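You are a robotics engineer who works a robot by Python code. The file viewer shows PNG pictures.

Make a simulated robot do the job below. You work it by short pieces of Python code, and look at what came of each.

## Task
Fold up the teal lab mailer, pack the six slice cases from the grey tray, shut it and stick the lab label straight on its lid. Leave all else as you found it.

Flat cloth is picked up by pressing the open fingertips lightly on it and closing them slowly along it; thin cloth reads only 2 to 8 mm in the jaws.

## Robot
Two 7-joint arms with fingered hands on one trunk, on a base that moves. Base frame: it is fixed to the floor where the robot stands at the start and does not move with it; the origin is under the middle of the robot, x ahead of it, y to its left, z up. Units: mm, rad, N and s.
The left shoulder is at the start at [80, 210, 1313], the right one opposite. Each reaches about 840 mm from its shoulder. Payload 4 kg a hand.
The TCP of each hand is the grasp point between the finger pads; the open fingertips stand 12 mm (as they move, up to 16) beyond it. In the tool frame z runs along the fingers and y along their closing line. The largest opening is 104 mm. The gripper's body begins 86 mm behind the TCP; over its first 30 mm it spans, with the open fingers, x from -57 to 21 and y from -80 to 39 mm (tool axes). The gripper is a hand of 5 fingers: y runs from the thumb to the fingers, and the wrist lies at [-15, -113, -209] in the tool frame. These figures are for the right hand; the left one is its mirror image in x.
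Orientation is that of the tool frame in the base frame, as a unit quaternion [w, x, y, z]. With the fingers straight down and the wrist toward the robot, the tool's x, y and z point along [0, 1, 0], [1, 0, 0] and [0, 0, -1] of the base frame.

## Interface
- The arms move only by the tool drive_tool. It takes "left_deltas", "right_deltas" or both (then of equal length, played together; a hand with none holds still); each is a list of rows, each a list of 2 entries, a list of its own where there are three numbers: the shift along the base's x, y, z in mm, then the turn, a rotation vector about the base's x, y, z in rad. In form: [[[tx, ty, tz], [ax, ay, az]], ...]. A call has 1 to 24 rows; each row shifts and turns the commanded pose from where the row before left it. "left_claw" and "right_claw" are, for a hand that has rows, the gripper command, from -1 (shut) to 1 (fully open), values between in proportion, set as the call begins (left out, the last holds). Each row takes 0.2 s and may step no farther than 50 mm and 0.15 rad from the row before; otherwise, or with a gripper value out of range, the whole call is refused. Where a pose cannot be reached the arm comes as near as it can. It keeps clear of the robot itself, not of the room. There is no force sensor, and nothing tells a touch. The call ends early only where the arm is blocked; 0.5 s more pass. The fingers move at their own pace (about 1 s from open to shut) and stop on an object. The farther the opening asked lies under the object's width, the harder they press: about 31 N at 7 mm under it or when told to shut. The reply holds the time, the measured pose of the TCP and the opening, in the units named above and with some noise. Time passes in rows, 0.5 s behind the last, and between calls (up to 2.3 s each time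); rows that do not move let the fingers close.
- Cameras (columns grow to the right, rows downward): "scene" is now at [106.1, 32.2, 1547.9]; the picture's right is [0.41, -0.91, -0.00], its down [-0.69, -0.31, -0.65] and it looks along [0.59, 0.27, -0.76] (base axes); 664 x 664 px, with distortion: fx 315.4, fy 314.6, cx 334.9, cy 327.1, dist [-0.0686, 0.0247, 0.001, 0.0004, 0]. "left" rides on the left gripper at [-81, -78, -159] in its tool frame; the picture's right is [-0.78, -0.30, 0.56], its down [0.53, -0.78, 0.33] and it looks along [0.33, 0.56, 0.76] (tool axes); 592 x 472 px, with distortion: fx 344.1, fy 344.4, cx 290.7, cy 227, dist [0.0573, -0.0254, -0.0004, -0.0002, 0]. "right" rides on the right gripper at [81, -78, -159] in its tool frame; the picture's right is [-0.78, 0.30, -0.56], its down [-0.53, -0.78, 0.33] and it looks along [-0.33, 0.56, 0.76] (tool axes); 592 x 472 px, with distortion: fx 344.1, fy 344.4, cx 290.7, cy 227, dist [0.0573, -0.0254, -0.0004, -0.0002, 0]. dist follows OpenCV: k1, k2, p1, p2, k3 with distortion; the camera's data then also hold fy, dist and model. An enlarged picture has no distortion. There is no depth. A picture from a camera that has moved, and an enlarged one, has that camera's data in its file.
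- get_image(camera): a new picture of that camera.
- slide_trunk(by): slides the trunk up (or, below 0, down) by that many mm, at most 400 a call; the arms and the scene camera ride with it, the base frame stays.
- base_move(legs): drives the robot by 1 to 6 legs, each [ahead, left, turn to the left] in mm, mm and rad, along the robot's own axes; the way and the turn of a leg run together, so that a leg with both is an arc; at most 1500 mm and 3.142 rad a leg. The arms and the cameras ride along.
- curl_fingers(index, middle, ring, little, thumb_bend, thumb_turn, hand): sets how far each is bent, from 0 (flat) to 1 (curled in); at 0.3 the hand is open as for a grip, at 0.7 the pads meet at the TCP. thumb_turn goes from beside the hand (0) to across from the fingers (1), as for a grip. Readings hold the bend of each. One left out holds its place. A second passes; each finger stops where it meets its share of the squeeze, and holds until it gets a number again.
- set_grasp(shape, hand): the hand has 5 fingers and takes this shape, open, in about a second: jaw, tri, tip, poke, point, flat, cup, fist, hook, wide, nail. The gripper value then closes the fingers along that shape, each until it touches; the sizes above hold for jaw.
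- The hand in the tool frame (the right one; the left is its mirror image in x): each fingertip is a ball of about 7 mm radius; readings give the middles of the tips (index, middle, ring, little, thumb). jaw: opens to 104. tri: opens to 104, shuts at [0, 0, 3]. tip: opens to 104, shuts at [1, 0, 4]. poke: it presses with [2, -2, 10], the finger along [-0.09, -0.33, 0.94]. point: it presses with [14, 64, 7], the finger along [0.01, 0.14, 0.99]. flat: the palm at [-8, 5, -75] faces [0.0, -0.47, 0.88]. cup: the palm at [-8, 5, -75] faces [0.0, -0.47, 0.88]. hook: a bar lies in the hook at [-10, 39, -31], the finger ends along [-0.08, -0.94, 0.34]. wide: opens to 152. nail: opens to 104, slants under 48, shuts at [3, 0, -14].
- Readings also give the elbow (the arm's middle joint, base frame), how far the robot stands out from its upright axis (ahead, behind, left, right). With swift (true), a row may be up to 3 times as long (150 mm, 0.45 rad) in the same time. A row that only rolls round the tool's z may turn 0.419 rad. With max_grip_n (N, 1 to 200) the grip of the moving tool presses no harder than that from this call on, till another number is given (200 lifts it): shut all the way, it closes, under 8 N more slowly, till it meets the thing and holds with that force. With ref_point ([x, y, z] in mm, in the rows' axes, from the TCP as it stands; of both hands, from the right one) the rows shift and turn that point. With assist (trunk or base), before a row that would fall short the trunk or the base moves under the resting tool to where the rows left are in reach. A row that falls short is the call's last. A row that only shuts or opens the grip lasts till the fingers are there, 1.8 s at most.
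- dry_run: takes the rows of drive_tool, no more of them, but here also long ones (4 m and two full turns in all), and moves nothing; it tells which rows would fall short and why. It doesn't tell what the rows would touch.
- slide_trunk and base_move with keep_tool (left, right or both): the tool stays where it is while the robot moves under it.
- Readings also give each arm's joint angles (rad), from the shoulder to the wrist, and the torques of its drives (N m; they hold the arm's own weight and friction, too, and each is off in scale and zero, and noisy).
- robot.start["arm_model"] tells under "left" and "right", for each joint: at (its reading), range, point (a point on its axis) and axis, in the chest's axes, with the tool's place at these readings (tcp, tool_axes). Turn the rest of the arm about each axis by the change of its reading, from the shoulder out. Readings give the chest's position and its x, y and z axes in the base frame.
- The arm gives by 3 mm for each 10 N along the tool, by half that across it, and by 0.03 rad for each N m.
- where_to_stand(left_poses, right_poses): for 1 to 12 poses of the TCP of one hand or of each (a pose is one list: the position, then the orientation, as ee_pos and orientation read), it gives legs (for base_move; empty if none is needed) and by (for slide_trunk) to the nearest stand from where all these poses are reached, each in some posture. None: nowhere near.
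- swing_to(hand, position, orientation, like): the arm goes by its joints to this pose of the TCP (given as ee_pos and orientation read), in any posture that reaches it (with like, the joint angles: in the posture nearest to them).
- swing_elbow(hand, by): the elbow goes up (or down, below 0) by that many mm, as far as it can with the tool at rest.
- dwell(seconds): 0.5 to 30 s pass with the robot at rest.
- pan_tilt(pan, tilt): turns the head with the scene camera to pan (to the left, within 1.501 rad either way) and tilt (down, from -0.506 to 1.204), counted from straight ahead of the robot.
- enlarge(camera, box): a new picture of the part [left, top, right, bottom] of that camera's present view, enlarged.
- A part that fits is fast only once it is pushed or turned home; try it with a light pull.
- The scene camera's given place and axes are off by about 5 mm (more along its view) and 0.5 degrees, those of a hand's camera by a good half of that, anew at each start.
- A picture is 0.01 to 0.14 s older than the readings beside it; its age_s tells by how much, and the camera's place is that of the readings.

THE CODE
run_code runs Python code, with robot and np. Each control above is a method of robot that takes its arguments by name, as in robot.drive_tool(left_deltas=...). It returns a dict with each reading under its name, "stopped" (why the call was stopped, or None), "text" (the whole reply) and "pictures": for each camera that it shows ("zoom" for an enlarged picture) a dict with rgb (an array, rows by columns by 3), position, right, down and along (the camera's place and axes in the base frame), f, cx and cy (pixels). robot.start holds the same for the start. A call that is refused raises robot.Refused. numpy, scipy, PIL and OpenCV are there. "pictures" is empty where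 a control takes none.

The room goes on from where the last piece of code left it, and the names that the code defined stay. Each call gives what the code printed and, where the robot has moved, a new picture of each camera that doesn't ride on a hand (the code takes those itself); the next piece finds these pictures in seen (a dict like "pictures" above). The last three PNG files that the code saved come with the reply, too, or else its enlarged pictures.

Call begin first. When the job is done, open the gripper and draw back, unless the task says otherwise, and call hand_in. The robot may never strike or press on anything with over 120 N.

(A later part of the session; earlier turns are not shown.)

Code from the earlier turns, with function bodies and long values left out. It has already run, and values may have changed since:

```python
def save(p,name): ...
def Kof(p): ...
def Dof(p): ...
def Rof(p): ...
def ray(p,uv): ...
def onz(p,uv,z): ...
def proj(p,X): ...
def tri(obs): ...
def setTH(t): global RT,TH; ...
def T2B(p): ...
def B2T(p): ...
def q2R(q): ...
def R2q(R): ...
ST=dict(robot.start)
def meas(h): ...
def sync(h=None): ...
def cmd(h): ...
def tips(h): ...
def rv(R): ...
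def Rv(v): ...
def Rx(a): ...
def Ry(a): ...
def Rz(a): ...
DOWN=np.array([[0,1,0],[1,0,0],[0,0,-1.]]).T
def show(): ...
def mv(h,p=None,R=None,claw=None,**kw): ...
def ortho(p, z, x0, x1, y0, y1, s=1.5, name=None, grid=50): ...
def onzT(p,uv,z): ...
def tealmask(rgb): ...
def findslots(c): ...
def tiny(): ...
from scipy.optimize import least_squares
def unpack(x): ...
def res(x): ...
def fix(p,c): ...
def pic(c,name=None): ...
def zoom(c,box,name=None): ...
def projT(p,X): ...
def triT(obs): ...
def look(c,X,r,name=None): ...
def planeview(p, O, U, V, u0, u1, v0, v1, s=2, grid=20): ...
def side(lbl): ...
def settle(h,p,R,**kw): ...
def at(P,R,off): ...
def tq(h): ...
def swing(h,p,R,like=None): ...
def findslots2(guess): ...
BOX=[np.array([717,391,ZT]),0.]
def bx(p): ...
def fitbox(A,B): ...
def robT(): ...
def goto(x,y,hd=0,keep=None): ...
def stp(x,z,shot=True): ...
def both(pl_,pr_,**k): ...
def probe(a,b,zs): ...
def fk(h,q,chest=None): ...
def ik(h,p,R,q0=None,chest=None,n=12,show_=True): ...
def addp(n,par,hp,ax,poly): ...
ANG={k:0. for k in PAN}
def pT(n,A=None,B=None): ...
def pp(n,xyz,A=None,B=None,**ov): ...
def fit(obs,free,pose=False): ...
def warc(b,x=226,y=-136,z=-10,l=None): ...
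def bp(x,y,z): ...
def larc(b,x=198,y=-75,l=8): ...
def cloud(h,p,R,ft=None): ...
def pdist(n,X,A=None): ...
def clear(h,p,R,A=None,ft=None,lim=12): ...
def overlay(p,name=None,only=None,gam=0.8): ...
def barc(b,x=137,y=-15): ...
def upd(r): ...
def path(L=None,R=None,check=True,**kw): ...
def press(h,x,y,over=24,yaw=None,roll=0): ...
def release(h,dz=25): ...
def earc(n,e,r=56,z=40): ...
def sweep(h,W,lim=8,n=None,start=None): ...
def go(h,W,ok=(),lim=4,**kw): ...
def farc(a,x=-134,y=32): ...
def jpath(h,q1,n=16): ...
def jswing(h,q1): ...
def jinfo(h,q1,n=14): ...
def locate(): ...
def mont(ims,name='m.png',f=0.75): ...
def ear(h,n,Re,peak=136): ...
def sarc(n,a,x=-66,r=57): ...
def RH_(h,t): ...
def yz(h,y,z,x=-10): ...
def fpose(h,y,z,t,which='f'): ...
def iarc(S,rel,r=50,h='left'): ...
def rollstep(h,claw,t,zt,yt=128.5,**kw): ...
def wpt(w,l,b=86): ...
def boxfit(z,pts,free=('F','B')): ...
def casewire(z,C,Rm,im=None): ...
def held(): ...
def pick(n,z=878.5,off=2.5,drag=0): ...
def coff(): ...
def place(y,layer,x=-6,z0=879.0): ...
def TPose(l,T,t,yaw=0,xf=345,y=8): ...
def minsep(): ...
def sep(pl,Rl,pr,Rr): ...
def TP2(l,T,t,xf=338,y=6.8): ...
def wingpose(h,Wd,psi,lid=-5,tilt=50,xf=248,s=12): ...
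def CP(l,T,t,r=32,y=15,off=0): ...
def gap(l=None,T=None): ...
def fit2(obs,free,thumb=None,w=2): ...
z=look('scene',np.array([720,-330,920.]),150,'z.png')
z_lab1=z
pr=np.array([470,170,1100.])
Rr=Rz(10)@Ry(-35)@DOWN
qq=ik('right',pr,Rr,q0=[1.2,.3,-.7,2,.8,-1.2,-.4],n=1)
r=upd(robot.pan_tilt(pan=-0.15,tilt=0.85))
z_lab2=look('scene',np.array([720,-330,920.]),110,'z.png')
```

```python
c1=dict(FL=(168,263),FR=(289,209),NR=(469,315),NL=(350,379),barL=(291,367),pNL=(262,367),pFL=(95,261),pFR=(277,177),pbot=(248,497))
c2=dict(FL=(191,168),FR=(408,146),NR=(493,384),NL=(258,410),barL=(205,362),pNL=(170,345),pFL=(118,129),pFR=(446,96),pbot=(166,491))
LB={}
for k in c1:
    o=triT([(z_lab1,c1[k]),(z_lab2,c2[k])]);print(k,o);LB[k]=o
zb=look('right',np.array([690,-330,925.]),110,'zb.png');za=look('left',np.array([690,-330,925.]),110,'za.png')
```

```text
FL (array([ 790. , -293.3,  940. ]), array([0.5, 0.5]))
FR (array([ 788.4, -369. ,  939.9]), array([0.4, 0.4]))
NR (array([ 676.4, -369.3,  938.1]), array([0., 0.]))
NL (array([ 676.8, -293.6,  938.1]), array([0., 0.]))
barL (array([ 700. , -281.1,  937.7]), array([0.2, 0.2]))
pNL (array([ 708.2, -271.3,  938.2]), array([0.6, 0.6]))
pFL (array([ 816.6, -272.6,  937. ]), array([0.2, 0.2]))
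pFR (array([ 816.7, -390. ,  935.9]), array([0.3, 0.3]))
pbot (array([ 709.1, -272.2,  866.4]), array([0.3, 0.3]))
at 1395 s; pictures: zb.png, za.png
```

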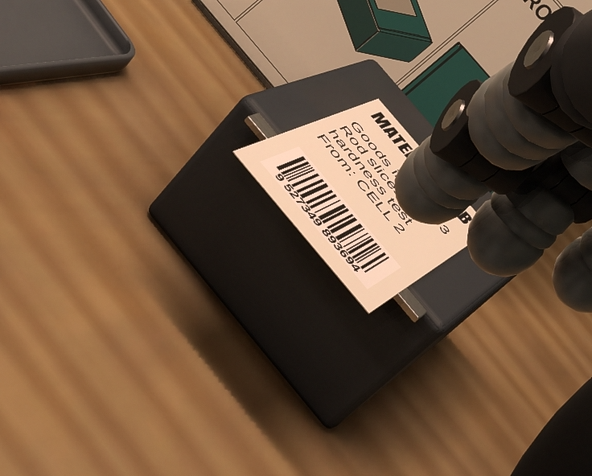

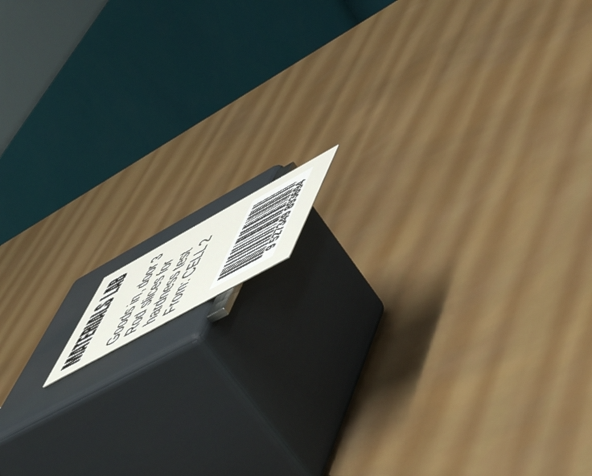

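```python
cb=dict(FL=(379,98),NL=(232,151),NR=(369,313),barL=(245,120));ca=dict(FL=(43,387),FR=(121,261),NL=(290,258),NR=(338,145))
for k in('FL','FR','NL','NR'):
    o=[(z_lab1,c1[k]),(z_lab2,c2[k]),(za,ca[k])]+([(zb,cb[k])] if k in cb else [])
    print(k,triT(o), triT([(za,ca[k]),(zb,cb[k])]) if k in cb else '')
print(triT([(zb,(245,120)),(za,(211,321))]))
print(ST['chest position'],B2T(ST['chest position']))
```

```text
FL (array([ 791.6, -293.9,  937.2]), array([2. , 0.4, 2.5, 0.7])) (array([ 791.2, -293.2,  936.3]), array([1.4, 1.4]))
FR (array([ 784.8, -368.9,  939.8]), array([2.7, 2.9, 5.5])) 
NL (array([ 677.4, -293.7,  936.4]), array([1.2, 0.7, 2.1, 0.9])) (array([ 677.2, -292.9,  935.7]), array([1.3, 1.3]))
NR (array([ 677.5, -369.7,  936.4]), array([1.1, 0.3, 1.7, 0.9])) (array([ 677.6, -369.1,  935.8]), array([1.2, 1.2]))
(array([ 706.8, -280.2,  932. ]), array([0.8, 0.8]))
[81.6, -115.4, 1292.3] [  30.22  -138.067 1292.3  ]
at 1395 s; pictures: none, as the robot has not moved
```

```python
LABEL=dict(near=677.4,far=791.4,y=-331.4,z=936.2)
Rg=Ry(-68)@DOWN
pg=at([686.5,-331.4+3,936.2],Rg,[0,0,3.5])
print(pg,{k:v for k,v in clear('right',pg,Rg,lim=40).items() if 'table' in k})
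W=[(np.array([540,-350,1040.]),Rz(10)@Ry(-50)@DOWN),(pg+[-70,0,25],Rg),(pg+[-30,0,0],Rg),(pg,Rg)]
r=path(R=W,dry=True,step=45,check=False)
ik('right',pg,Rg,n=8)
```

```text
[ 683.255 -328.4    937.511] {'table:wrist': 4}
11 every row is in reach
right fingertips at the last pose, as now bent (base frame): [[774.0, -21.0, 980.0], [780.0, -37.0, 980.0], [783.0, -54.0, 981.0], [777.0, -72.0, 986.0], [743.0, -41.0, 894.0]]
right cost 0.63 err 0.0 [ 0.75  0.64 -1.7   0.98 -1.75 -0.95  2.59] elbow [ 224. -487. 1053.]
right cost 0.02 err 0.0 [ 0.69  0.4  -1.19  0.98  0.84  0.73 -0.41] elbow [ 178. -433. 1013.]
right cost 0.07 err 0.1 [ 0.36  0.27 -0.55  0.98  0.34  0.64 -0.19] elbow [ 161. -381.  999.]
at 1395 s; pictures: scene
```

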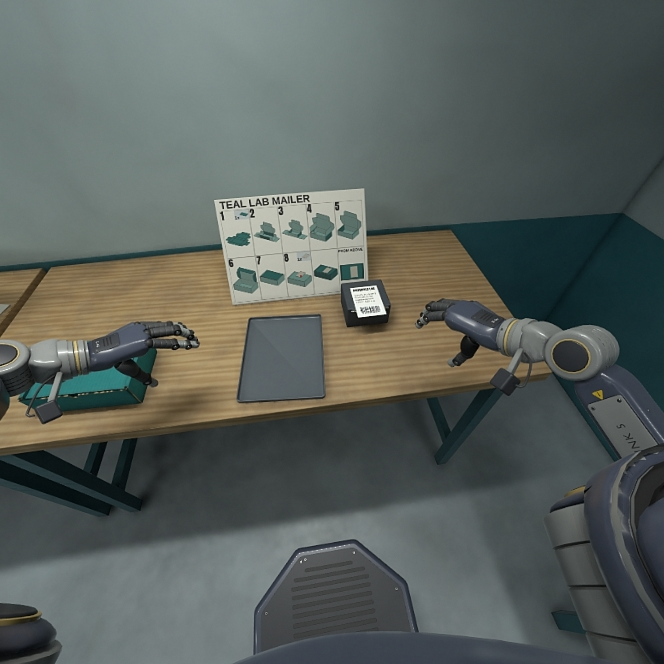

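```python
Rg=Ry(-67)@DOWN
pg=at([686.5,-331.4+3,936.2],Rg,[0,0,3.5])
W=[(np.array([540,-350,1040.]),Rz(10)@Ry(-50)@DOWN),(pg+[-70,0,25],Rg),(pg+[-35,0,4],Rg)]
path(R=W,rclaw=-0.35,step=25,quiet=True);settle('right',*W[-1])
mv('left',np.array([560,30,990.]),Rz(-85)@Ry(-40)@DOWN,quiet=True)
show();print(tips('right').round(1))
a=pic('left','a.png');b=pic('right','b.png')
```

```text
left pos [557.9  32.8 987.7] err [-2.1  2.8 -2.3] rot err [-0.005 -0.002  0.002] w 98.8 q [ 0.87  1.02 -1.4   0.87  2.42 -1.42 -1.78]
right pos [ 650.3 -330.2  941.8] err [ 0.2 -0.5  0.1] rot err [-0.001  0.001 -0.001] w 33.4 q [ 0.88  0.2  -1.13  1.15  0.51  0.6  -0.31]
[[ 664.3 -323.6  961.6]
 [ 663.7 -341.2  962.9]
 [ 660.4 -358.4  964.5]
 [ 649.8 -372.6  971.9]
 [ 643.7 -330.3  918. ]]
at 1403 s; pictures: scene, a.png, b.png
```

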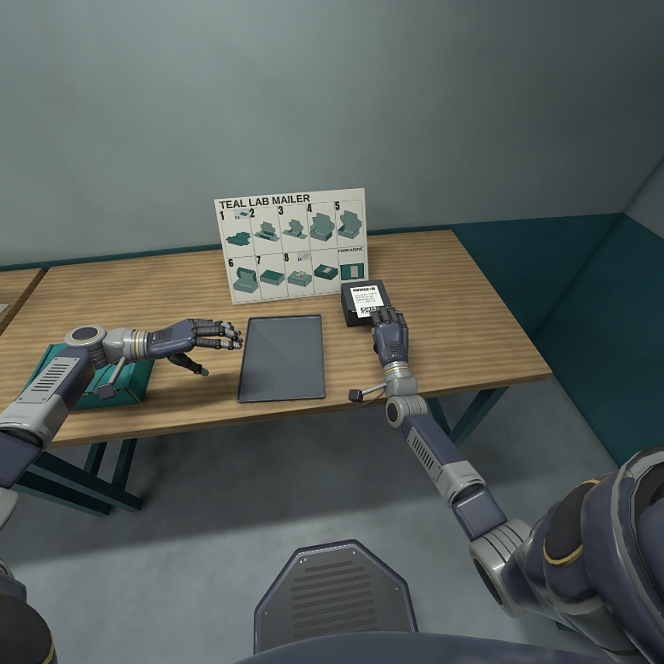

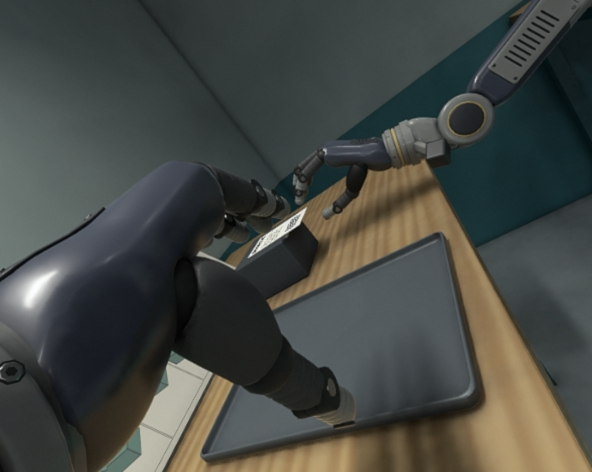

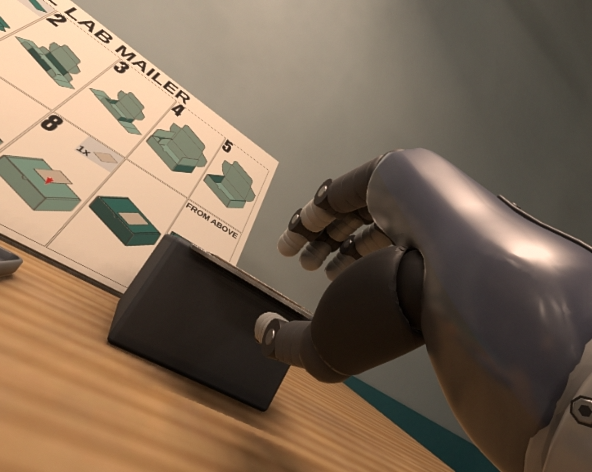

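```python
Rg=Ry(-70)@DOWN
pg=at([688.5,-331.4+3,936.2],Rg,[0,0,3.5])
mv('right',pg+[-12,0,1],Rg,step=8,quiet=True);settle('right',pg,Rg,step=5)
show();print(tips('right').round(1),tq('right'))
za=look('left',np.array([620,-330,915.]),200,'a.png');zb=look('right',np.array([690,-330,936.]),70,'b.png')
```

```text
left pos [559.8  34.5 986.7] err [-0.2  4.5 -3.3] rot err [-0.003 -0.001  0.004] w 98.8 q [ 0.88  1.02 -1.4   0.88  2.42 -1.42 -1.77]
right pos [ 684.6 -331.   937.8] err [0. 0. 0.] rot err [0. 0. 0.] w 33.4 q [ 0.61  0.36 -1.03  0.94  0.68  0.76 -0.33]
[[ 697.5 -324.3  958.3]
 [ 696.8 -341.9  959.6]
 [ 693.5 -359.1  961.1]
 [ 682.6 -373.3  968. ]
 [ 679.2 -331.3  913.7]] [-0.26  8.31  1.05  6.34 -0.27  1.04  0.11]
at 1405 s; pictures: scene, a.png, b.png
```

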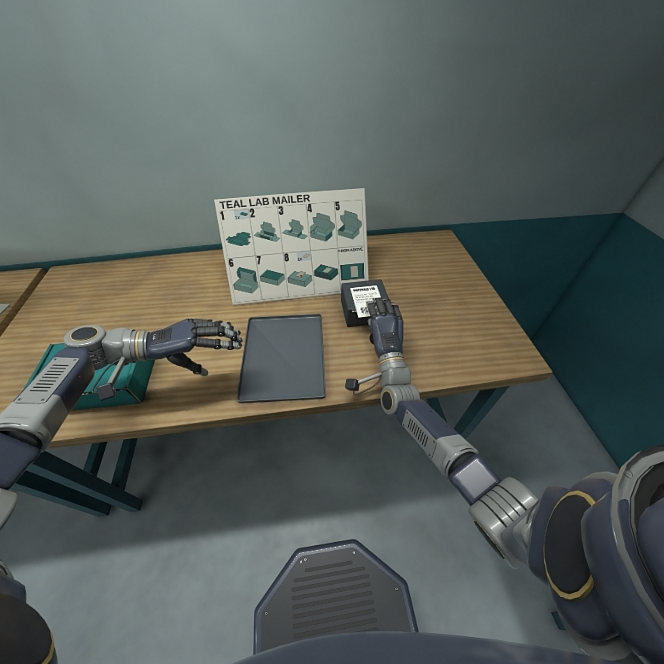

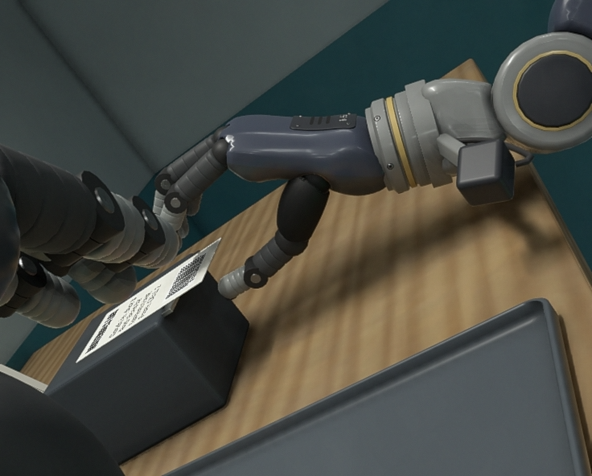

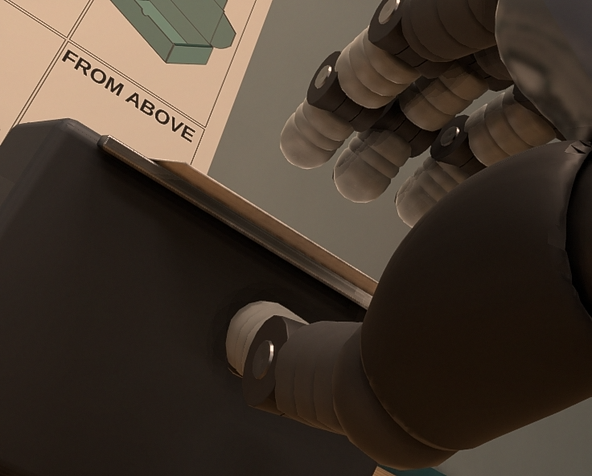

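```python
print(projT(zb,np.array([677.4,-293.4,936.2])),projT(zb,np.array([677.4,-293.4,937.2])),'seen 187,163')
mv('right',pg,Rg,claw=-0.7,quiet=True,max_grip_n=12);print(tips('right').round(1))
mv('right',pg,Rg,claw=-1,quiet=True);mv('right',pg,Rg,quiet=True)
show();print(tips('right').round(1))
za=look('left',np.array([700,-330,930.]),110,'a.png');zb=look('right',np.array([690,-330,936.]),70,'b.png')
```

```text
[[181.578 160.344]] [[184.11  156.125]] seen 187,163
[[ 695.9 -320.2  949.5]
 [ 695.3 -337.3  950.8]
 [ 691.7 -354.   952.8]
 [ 681.8 -369.9  959.1]
 [ 682.  -326.4  916.6]]
left pos [559.7  34.7 986.7] err [-0.3  4.7 -3.3] rot err [-0.005  0.     0.001] w 98.8 q [ 0.88  1.02 -1.4   0.88  2.42 -1.42 -1.77]
right pos [ 686.5 -324.6  938.8] err [1.3 3.8 1.4] rot err [ 0.002 -0.007  0.   ] w 0.0 q [ 0.59  0.37 -1.03  0.93  0.7   0.77 -0.33]
[[ 692.  -319.1  941.1]
 [ 691.7 -335.7  942.2]
 [ 689.3 -352.6  941.9]
 [ 675.5 -367.9  945.2]
 [ 687.  -324.3  930.3]]
at 1408 s; pictures: scene, a.png, b.png
```

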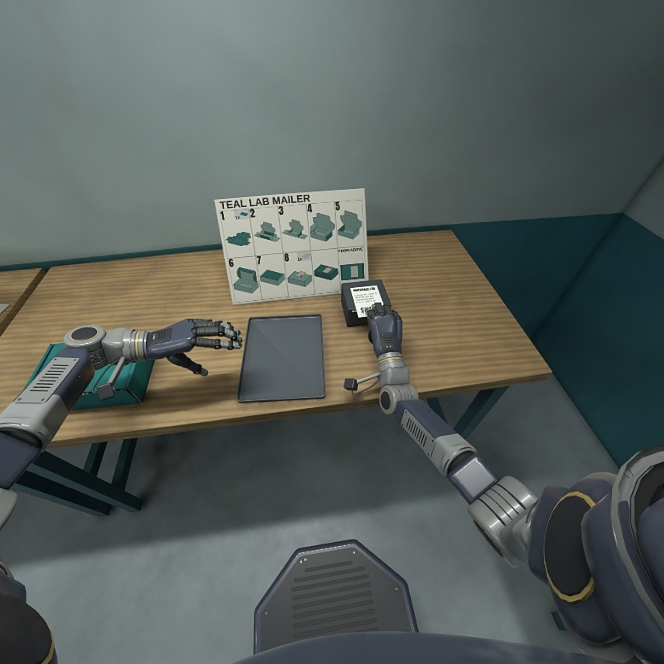

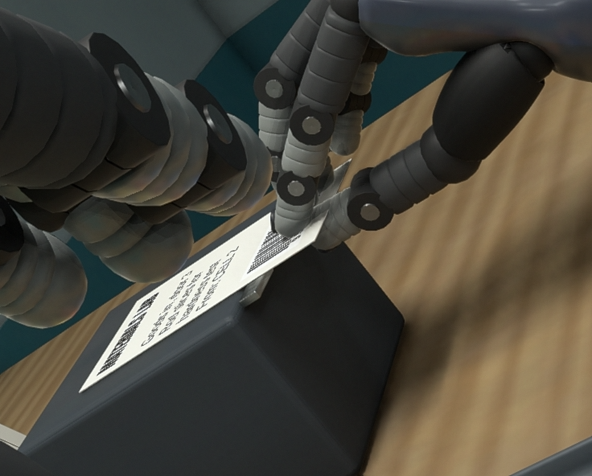

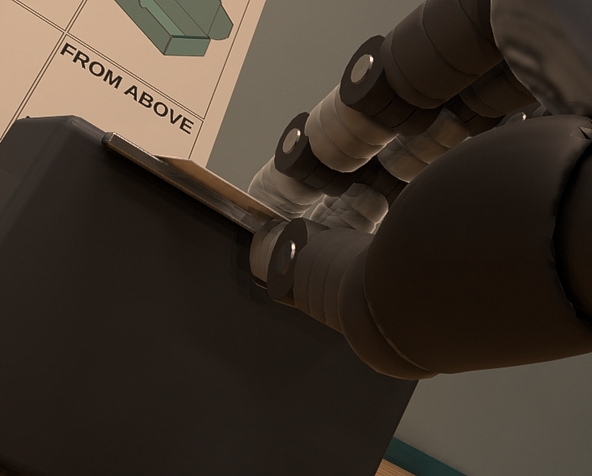

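```python
sync('right');p,R=cmd('right')
mv('right',p+[0.5,0,12],R,step=3,quiet=True);show()
za=look('left',np.array([720,-330,935.]),110,'a.png');zb=look('right',np.array([700,-330,936.]),80,'b.png');print(tips('right').round(1))
```

```text
left pos [559.7  34.6 986.8] err [-0.3  4.6 -3.2] rot err [-0.005  0.     0.001] w 98.8 q [ 0.88  1.02 -1.4   0.88  2.42 -1.42 -1.77]
right pos [ 686.4 -326.3  948.7] err [-0.5 -1.6 -2.1] rot err [ 0.002  0.007 -0.001] w 0.0 q [ 0.62  0.35 -1.02  0.98  0.69  0.72 -0.35]
[[ 691.9 -320.7  951. ]
 [ 691.2 -337.1  950.4]
 [ 686.9 -353.5  950.9]
 [ 675.5 -369.5  955.1]
 [ 686.9 -325.9  940.2]]
at 1409 s; pictures: scene, a.png, b.png
```

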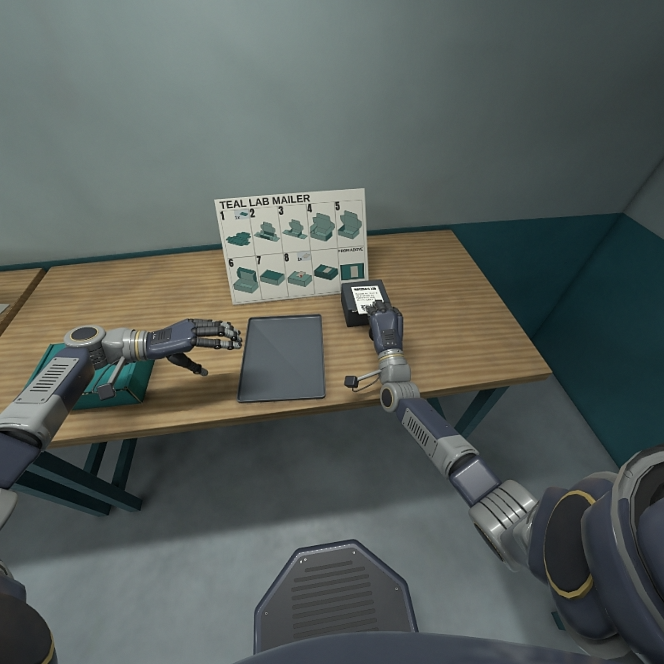

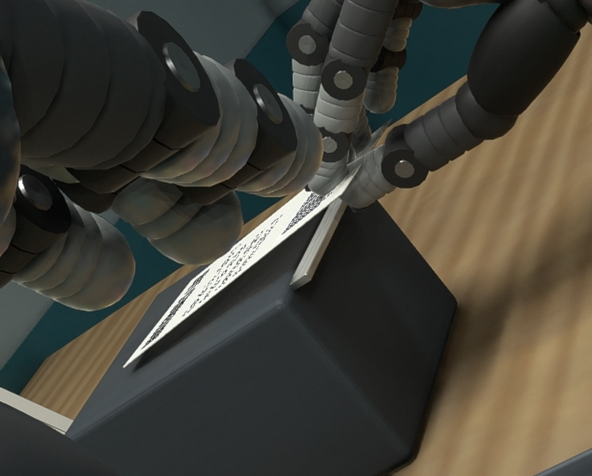

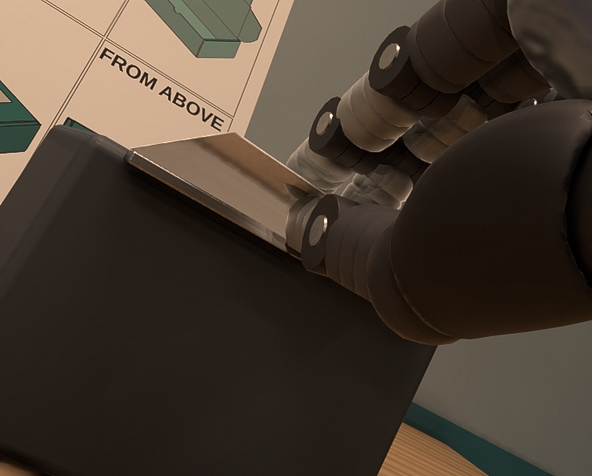

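```python
path(R=[(p+[0,0,45],R),(p+[-30,0,85],R)],step=8,quiet=True);show()
za=look('left',np.array([700,-330,1000.]),130,'a.png');zb=pic('right','b.png');zs=look('scene',np.array([710,-330,1000.]),130,'s.png');print(tips('right').round(1))
```

```text
left pos [559.6  34.6 986.8] err [-0.4  4.6 -3.2] rot err [-0.005  0.     0.001] w 98.8 q [ 0.88  1.02 -1.4   0.88  2.42 -1.42 -1.77]
right pos [ 657.  -325.9 1022.7] err [ 0.5 -1.2 -1.1] rot err [ 0.002  0.007 -0.001] w 0.0 q [ 0.84  0.18 -1.03  1.38  0.55  0.42 -0.4 ]
[[ 663.  -319.7 1025.8]
 [ 661.7 -336.7 1024.4]
 [ 657.8 -351.2 1022.5]
 [ 646.  -369.1 1029.1]
 [ 656.5 -324.3 1015. ]]
at 1412 s; pictures: scene, a.png, b.png, s.png
```

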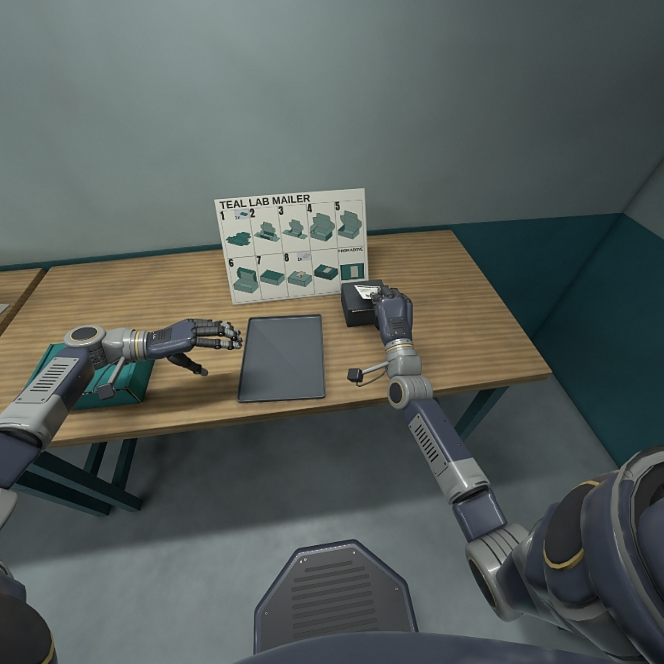

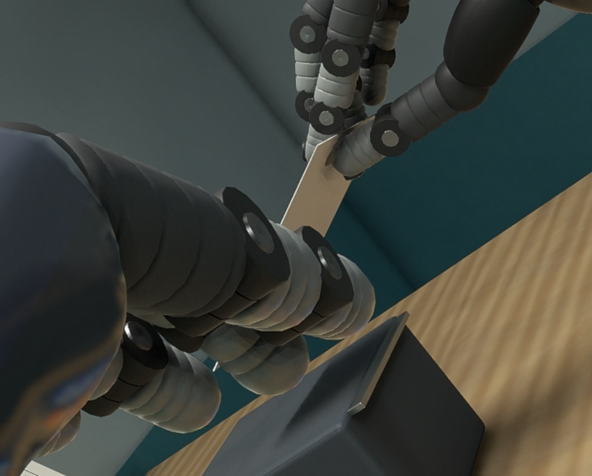

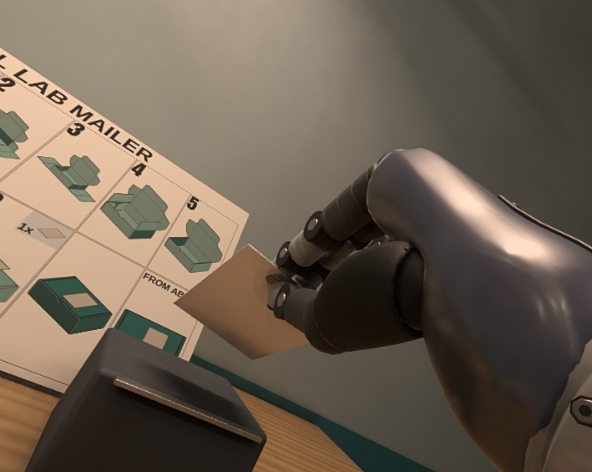

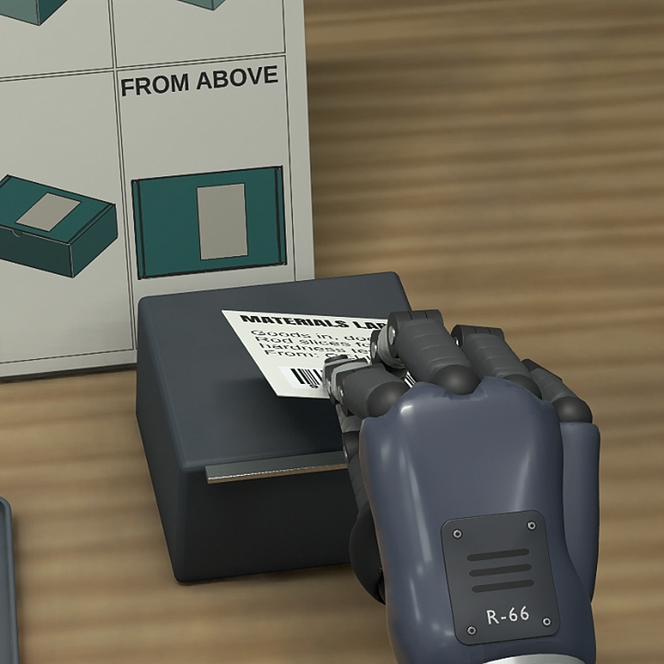

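```python
z1=zoom('right',[0,215,215,387],'b.png')
s=pic('scene');
z2=zoom('scene',[306,238,376,292],'s.png')
print(tips('right').round(1))
```

```text
[[ 663.  -319.7 1025.8]
 [ 661.7 -336.7 1024.4]
 [ 657.8 -351.2 1022.5]
 [ 646.  -369.1 1029.1]
 [ 656.5 -324.3 1015. ]]
at 1412 s; pictures: b.png, s.png
```

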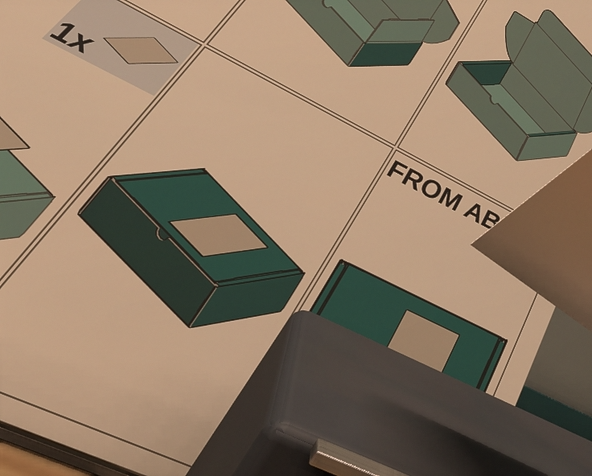

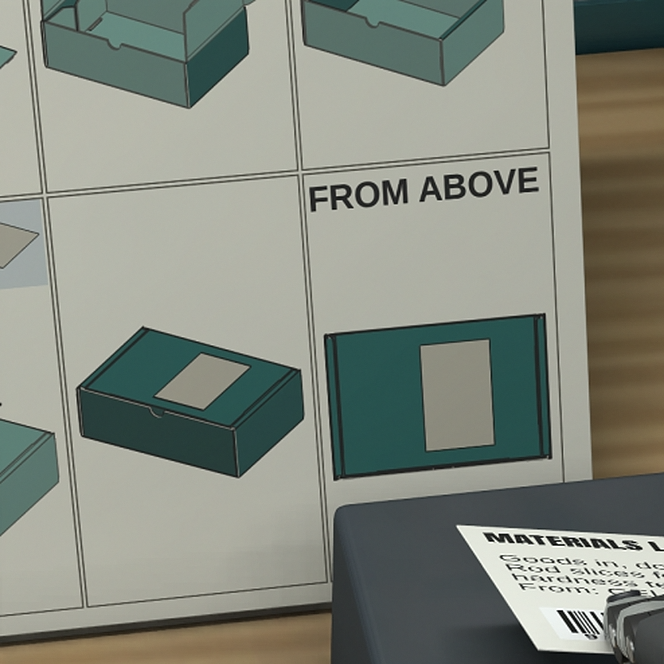

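```python
mv('left',np.array([530,110,1080.]),Rz(-60)@Ry(-30)@DOWN,quiet=True)
p,R=cmd('right');mv('right',np.array([560,-300,1060.]),R,step=15,quiet=True)
print(tips('right').round(1),np.array(ST['right_fingertips']))
goto(60,430)
r=upd(robot.pan_tilt(pan=0,tilt=1.0));show();print(np.array(ST['right_fingertips']))
zs=look('scene',bp(0,0,930),170,'zs.png');zb=zoom('right',[140,200,380,392],'b.png');za=look('left',bp(0,0,930),200,'a.png')
```

```text
[[ 564.5 -296.8 1060.2]
 [ 563.8 -312.4 1059.9]
 [ 558.3 -329.5 1060.3]
 [ 548.  -344.8 1064.5]
 [ 558.2 -301.6 1051.5]] [[  4.8   3.7   4.4]
 [-10.8   3.3   3.9]
 [-27.9   1.8  -1.4]
 [-43.2   2.4 -12.5]
 [  0.   -6.6   1.4]]
robot (array([ 59.158, 425.99 ]), -0.0030000000000000027) [569.0, 270.0, 553.0, 299.0]
left pos [ 561.   679.9 1079.3] err [-0.3 -1.8  0.1] rot err [ 0.002 -0.    -0.002] w 98.8 q [ 1.37  1.2  -1.49  1.51  2.26 -1.01 -1.24]
right pos [ 590.9  264.4 1057.7] err [ 0.1 -0.7 -0.7] rot err [ 0.001 -0.001  0.003] w 0.0 q [ 0.79 -0.3  -0.71  1.78 -0.48  0.34  0.31]
[[  4.8   3.7   4.4]
 [-10.9   4.2   4.3]
 [-28.6   2.9   0.3]
 [-43.2   2.4 -12.5]
 [ -0.7  -7.2   2. ]]
at 1420 s; pictures: scene, zs.png, b.png, a.png
```

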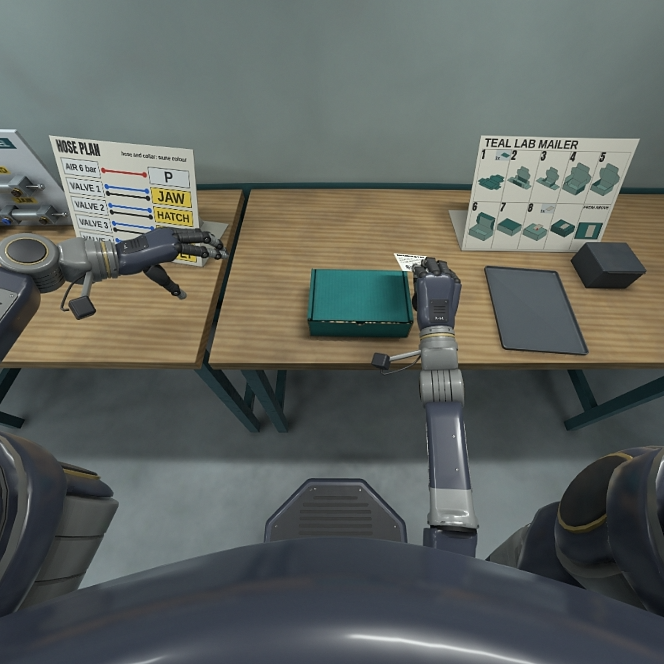

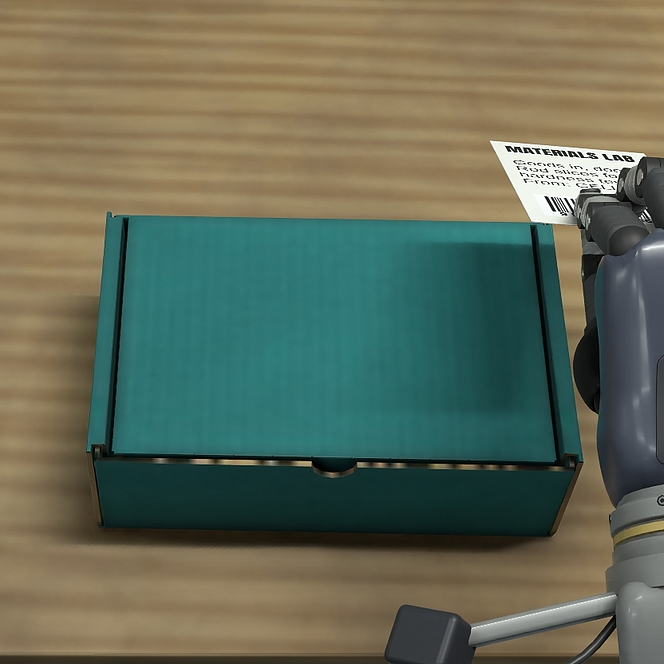

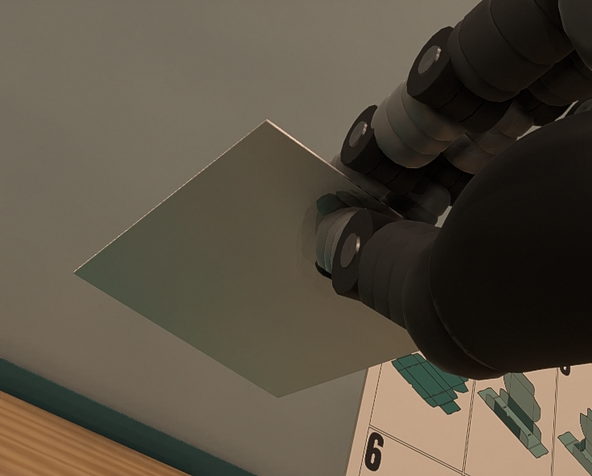

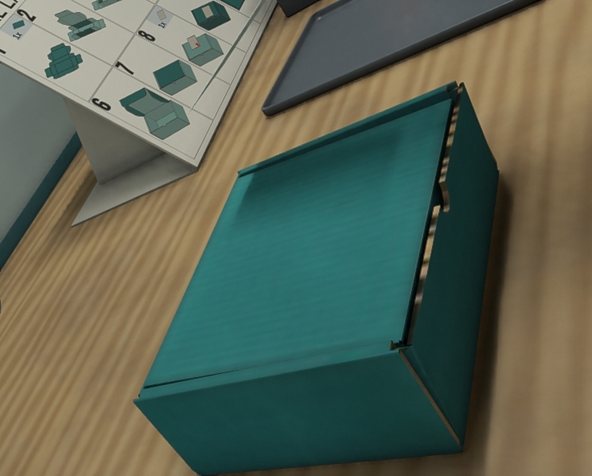

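```python
LC=dict(FL=[57,38,0],FR=[57,-38,0],NL=[-57,38,0],NR=[-57,-38,0])
def labfit(obs,x0=None,zfix=None):
    if x0 is None: x0=np.r_[meas('right')[0]+[45,-5,-20],0.2,0.4,0]
    def f(x):
        r=[]
        for p,k,uv in obs:
            X=x[:3]+Rv(x[3:])@LC[k];r+=list((projT(p,X)[0]-uv)*np.linalg.norm(T2B(X)-p['position'])/p['f']*(0.6 if p['f']>0 and np.linalg.norm(T2B(X)-p['position'])>450 else 1))
        return r
    s=least_squares(f,x0);x=s.x;R=Rv(x[3:])
    print('label',x[:3].round(1),'yaw %.1f pitch %.1f roll %.1f'%(np.degrees(np.arctan2(R[1,0],R[0,0])),np.degrees(np.arcsin(-R[2,0])),np.degrees(np.arctan2(R[2,1],R[2,2]))),'res',np.round(s.fun,1))
    return x[:3],R
cL,RLb=labfit([(zb,'NL',(267,121)),(zb,'FL',(73,272)),(zb,'FR',(279,398)),(zs,'FL',(490,141)),(zs,'NL',(531,221))])
ph,Rh=meas('right');HL=(Rh.T@(cL-ph),Rh.T@RLb);print(HL)
print('tips in label',((tips('right')-cL)@RLb).round(1))
LIDC={}
for k,a_,b_ in[('BL',(129,216),(146,385)),('BR',(531,224),(243,176)),('FR',(555,463),(452,98)),('FL',(113,454),(403,344))]:
    LIDC[k]=triT([(zs,a_),(za,b_)]);print(k,LIDC[k])
```

```text
label [ 633.1  257.3 1034.8] yaw -0.5 pitch 27.5 roll 4.5 res [-0.2 -0.2  0.3  0.1 -0.3 -0.1  0.1  0.1  0.3  0.2]
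(array([-7.354, -7.165, 47.422]), array([[-0.013,  0.997, -0.081],
       [-0.132,  0.079,  0.988],
       [ 0.991,  0.024,  0.13 ]]))
tips in label [[-44.2  11.9   4.1]
 [-44.2  -3.7   5.9]
 [-47.8 -21.5   5.5]
 [-60.2 -36.4   4.6]
 [-45.1   5.5  -6.5]]
BL (array([707.4, 475.3, 933. ]), array([1.3, 1.3]))
BR (array([700. , 258.9, 932.9]), array([2.5, 2.5]))
FR (array([551.8, 263.6, 927.9]), array([0.4, 0.4]))
FL (array([557.7, 478.9, 926.5]), array([0.8, 0.8]))
at 1420 s; pictures: none, as the robot has not moved
```

```python
BOX[0][:2]=[624.8,369.3];BOX[1]=-1.7;ANG.update(B=88.2,lid=93.3,T=86,F=86)
print(pp('lid',[148,108,-1.5]),pp('lid',[297,108,-1.5]))
YAW=-1.7
LT=np.array([629.2,369.2,0])+Rz(YAW)@[-2.5,-20,0]
FE=LT+Rz(YAW)@[57,0,0];FE[2]=932.8
def handfor(pitch,FEp,yaw=YAW):
    Rl=Rz(yaw)@Ry(pitch);c=FEp-Rl@[57,0,0];Rh=Rl@HL[1].T
    return c-Rh@HL[0],Rh
ph0,Rh0=handfor(26.5,FE+[0,0,10]);print(ph0,Rh0.round(2))
r=upd(robot.swing_elbow(hand='right',by=30));sync('right');show()
W=[(ph0+[0,0,45],Rh0),(ph0,Rh0)]
print(sweep('right',W,lim=25))
path(R=W,step=12,quiet=True);settle('right',ph0,Rh0);show()
mv('left',np.array([640,590,1030.]),Rz(-80)@Ry(-25)@DOWN,claw=-0.5,quiet=True)
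zs=look('scene',bp(0,0,930),150,'zs.png');zb=zoom('right',[140,200,380,392],'b.png');za=look('left',bp(0,-20,950),130,'a.png')
```

```text
[706.87  474.912 935.364] [557.986 479.331 931.464]
[589.451 357.137 989.944] [[-0.02  0.33  0.95]
 [ 1.    0.07 -0.  ]
 [-0.07  0.94 -0.33]]
left pos [ 561.2  680.3 1079.2] err [-0.1 -1.4  0. ] rot err [0.004 0.    0.   ] w 98.8 q [ 1.37  1.2  -1.49  1.51  2.26 -1.01 -1.24]
right pos [ 591.6  264.8 1056.7] err [0. 0. 0.] rot err [0. 0. 0.] w 0.0 q [ 1.26 -0.51 -0.92  1.78 -1.12  0.54  0.76]
{}
left pos [ 561.1  680.3 1079.3] err [-0.3 -1.4  0.1] rot err [ 0.002 -0.    -0.002] w 98.8 q [ 1.37  1.2  -1.49  1.51  2.26 -1.01 -1.24]
right pos [589.9 356.8 990.6] err [0. 0. 0.] rot err [0. 0. 0.] w 0.0 q [ 1.4  -0.7  -0.97  1.46 -1.01  0.83  0.28]
at 1428 s; pictures: scene, zs.png, b.png, a.png
```

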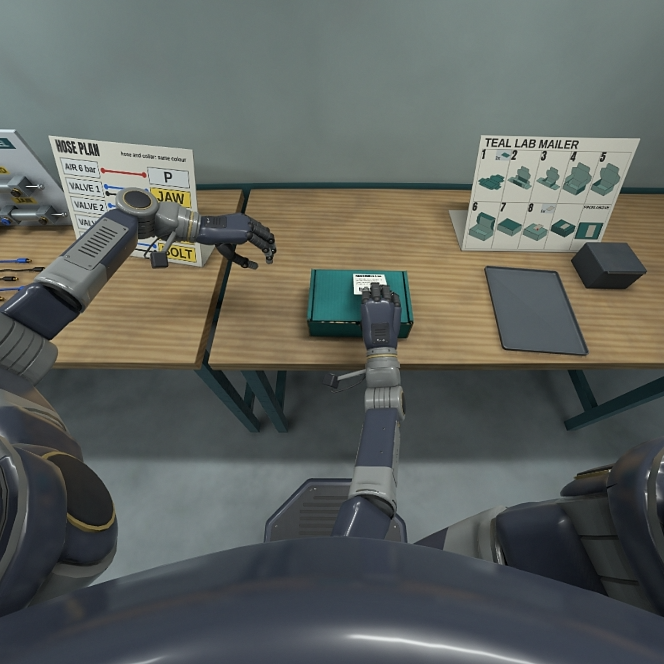

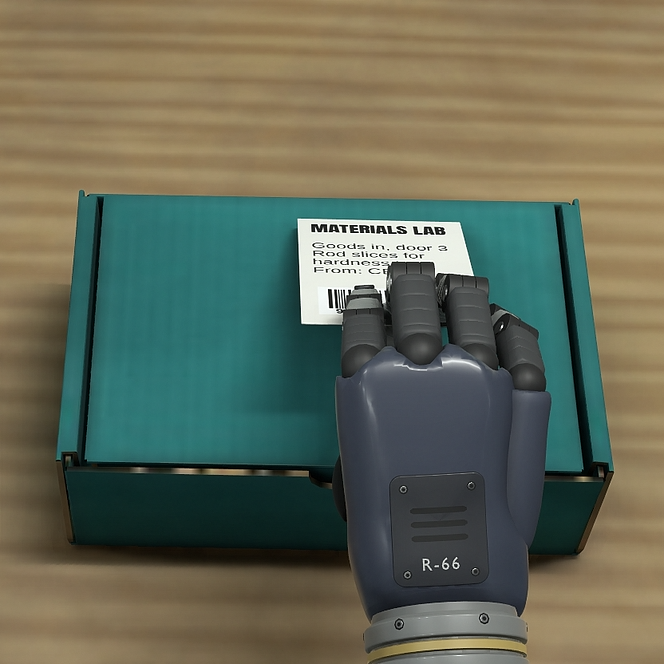

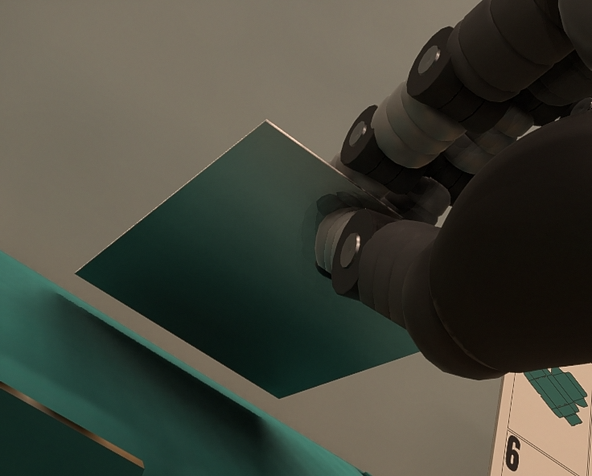

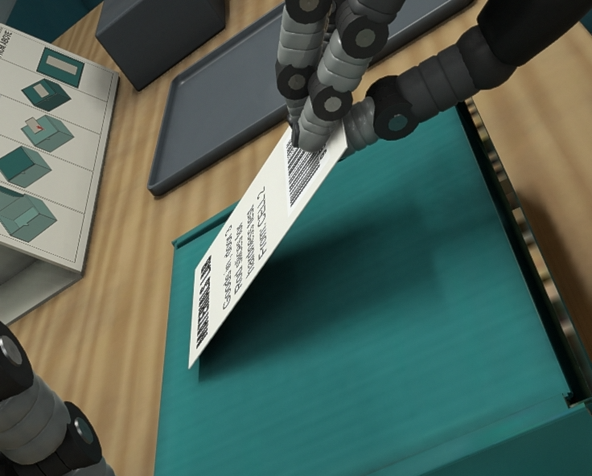

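```python
cL,RLb=labfit([(zs,'FL',(298,219)),(zs,'FR',(460,222)),(zs,'NL',(301,324)),(zb,'NL',(267,121)),(zb,'FL',(75,273)),(zb,'FR',(281,398)),(za,'FL',(189,368)),(za,'FR',(194,270)),(za,'NL',(349,147))],x0=np.r_[630,350,965,0,.45,0])
print('far edge',cL+RLb@[57,0,0],'target',FE)
for k,uv,z in[('BL',(105,196),935),('BR',(555,204),935),('FR',(583,470),930.5),('FL',(86,460),930.5)]: print(k,onzT(zs,uv,z))
for k,uv in[('FL',(298,219)),('FR',(460,222))]: print('label',k,onzT(zs,uv,(cL+RLb@[57,0,0])[2]))
print(B2T(ST['right_elbow']) if 'right_elbow' in ST else [k for k in ST if 'elbow' in k])
r=path(R=[(ph0+[-8,0,-35],Rh0),(ph0+[-70,0,-30],Rh0),(ph0+[-70,-100,30],Rh0)],dry=True,check=False,step=40)
```

```text
label [633.1 347.1 966.9] yaw -2.1 pitch 25.9 roll -0.5 res [ 0.1  0.1  0.1  0.1  0.5  0.2 -0.4  0.   0.3 -0.1 -0.3 -0.3  0.1  0.1  0.3 -0.3 -0.3 -0.1]
far edge [684.293 345.22  941.925] target [683.083 347.592 932.8  ]
BL [706.442 475.024 935.   ]
BR [701.214 259.498 935.   ]
FR [551.806 263.794 930.5  ]
FL [557.063 478.748 930.5  ]
label FL [685.5   383.314 941.925]
label FR [683.599 307.354 941.925]
[  89.221  411.325 1072.6  ]
6 every row is in reach
right fingertips at the last pose, as now bent (base frame): [[380.0, 445.0, 1021.0], [386.0, 430.0, 1022.0], [390.0, 413.0, 1023.0], [385.0, 395.0, 1027.0], [378.0, 437.0, 1011.0]]
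at 1428 s; pictures: scene
```

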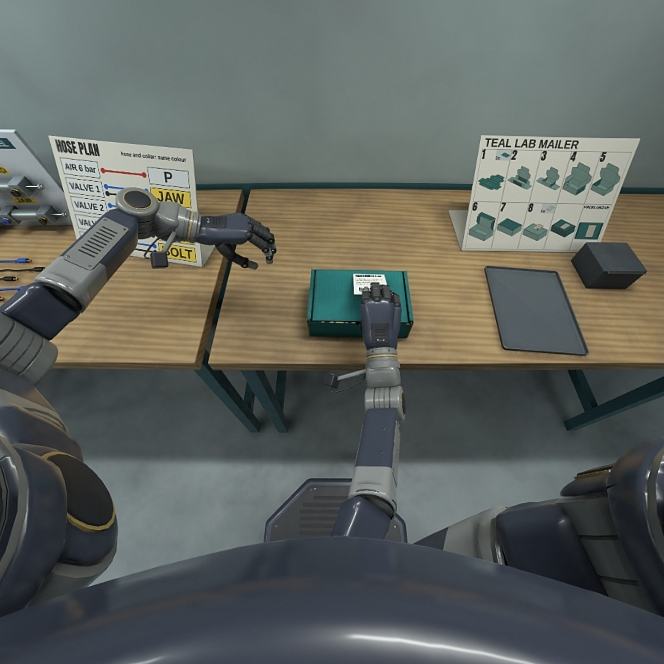

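```python
ph,Rh=meas('right');HL=(Rh.T@(cL-ph),Rh.T@RLb)
YAW=-1.45;FE=np.array([683.1,347.9,934.0])
p1,R1=handfor(26,FE+[0,0,3],yaw=YAW-0.3)
settle('right',p1,R1,step=4)
def arc(th): 
    d=lambda t:Rz(YAW)@(-102*np.array([np.cos(np.radians(t)),0,-np.sin(np.radians(t))]))
    return p1+[0,0,-3]+d(th)-d(26)
for th in(20,16,14,12):print(th,arc(th).round(1),clear('right',arc(th),R1,lim=15))
path(R=[(arc(t),R1) for t in(26,22,18,15)],step=3,quiet=True);show()
zs=look('scene',bp(0,0,930),150,'zs.png');zb=zoom('right',[140,170,400,378],'b.png');za=look('left',bp(0,-20,945),130,'a.png')
```

```text
20 [584.9 356.8 972.3] {'F:t': 9, 'lid:t': 14, 'T:t': 14}
16 [582.7 356.9 965.5] {'F:t': 3, 'lid:t': 8, 'T:t': 8}
14 [581.8 356.9 962.1] {'F:t': 0, 'lid:t': 5, 'T:t': 5}
12 [581.  356.9 958.6] {'F:t': -3, 'lid:t': 2, 'T:t': 2}
left pos [ 638.8  588.3 1030.8] err [-1.2 -1.7  0.8] rot err [ 0.005 -0.002 -0.001] w 24.7 q [ 0.78  1.23 -1.42  0.96  2.28 -1.23 -1.48]
right pos [580.7 355.5 963.6] err [-1.5 -1.3 -0.2] rot err [-0.     0.001 -0.002] w 0.0 q [ 1.4  -0.68 -0.93  1.38 -0.96  0.9   0.24]
at 1431 s; pictures: scene, zs.png, b.png, a.png
```

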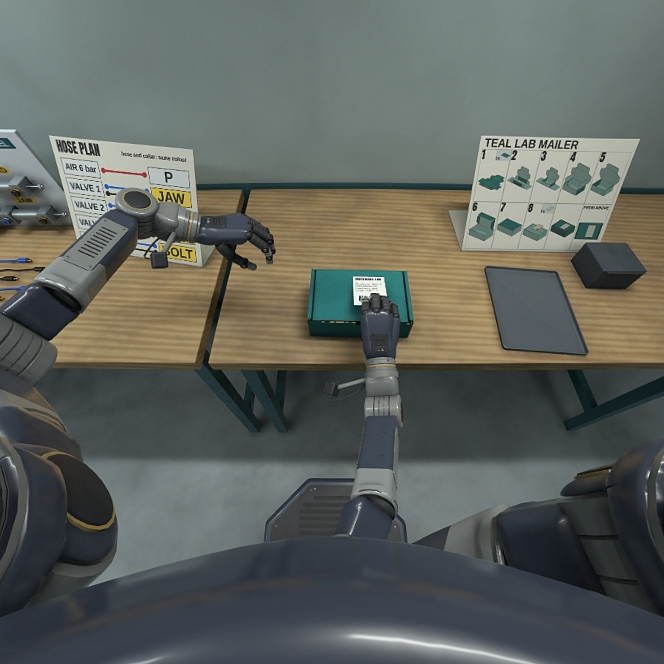

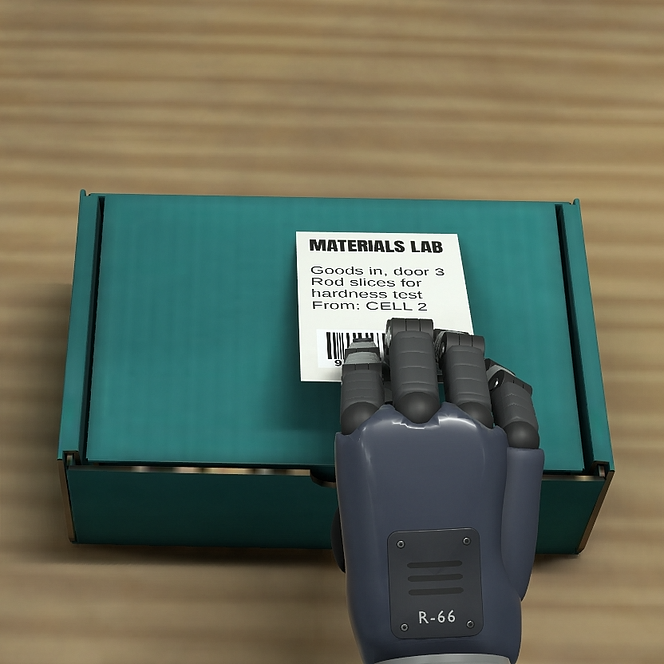

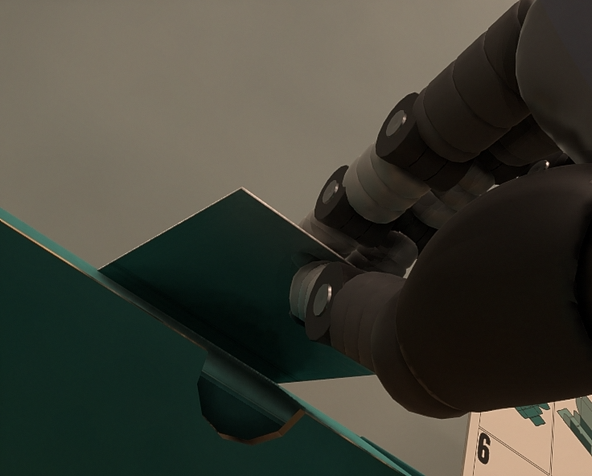

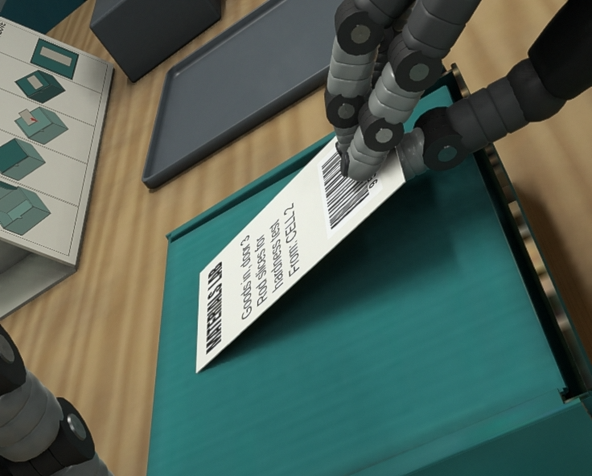

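```python
cL,RLb=labfit([(zs,'FL',(296,232)),(zs,'FR',(457,235)),(zs,'NL',(302,381)),(zb,'NL',(243,188)),(za,'FL',(197,373)),(za,'FR',(199,273)),(za,'NL',(405,180))],x0=np.r_[630,350,950,0,.25,0])
print('far edge',cL+RLb@[57,0,0],'target',FE)
for k,uv in[('FL',(296,232)),('FR',(457,235))]: print('label',k,onzT(zs,uv,934))
print(tips('right').round(1));ftL=np.array(ST['left_fingertips']);print(ftL)
za2=look('left',np.array([565,355,945.]),45,'a.png')
```

```text
label [627.9 347.3 949.2] yaw -0.9 pitch 15.6 roll -0.3 res [-0.1  0.6 -0.2  0.   0.3  0.4 -0.4 -0.  -0.2 -0.3 -0.1 -0.  -0.3 -0.1]
far edge [682.764 346.469 933.896] target [683.1 347.9 934. ]
label FL [684.254 384.279 934.   ]
label FR [682.367 308.13  934.   ]
[[585.5 361.2 964.5]
 [586.3 344.9 966.9]
 [582.3 327.2 968.1]
 [570.3 312.7 972.7]
 [581.4 355.6 956.5]]
[[ -5.7  19.9   5. ]
 [ 10.8  20.    4.4]
 [ 27.6  21.2   0.7]
 [ 42.4  22.9 -12.6]
 [ -0.1 -20.9   2.9]]
at 1431 s; pictures: a.png
```

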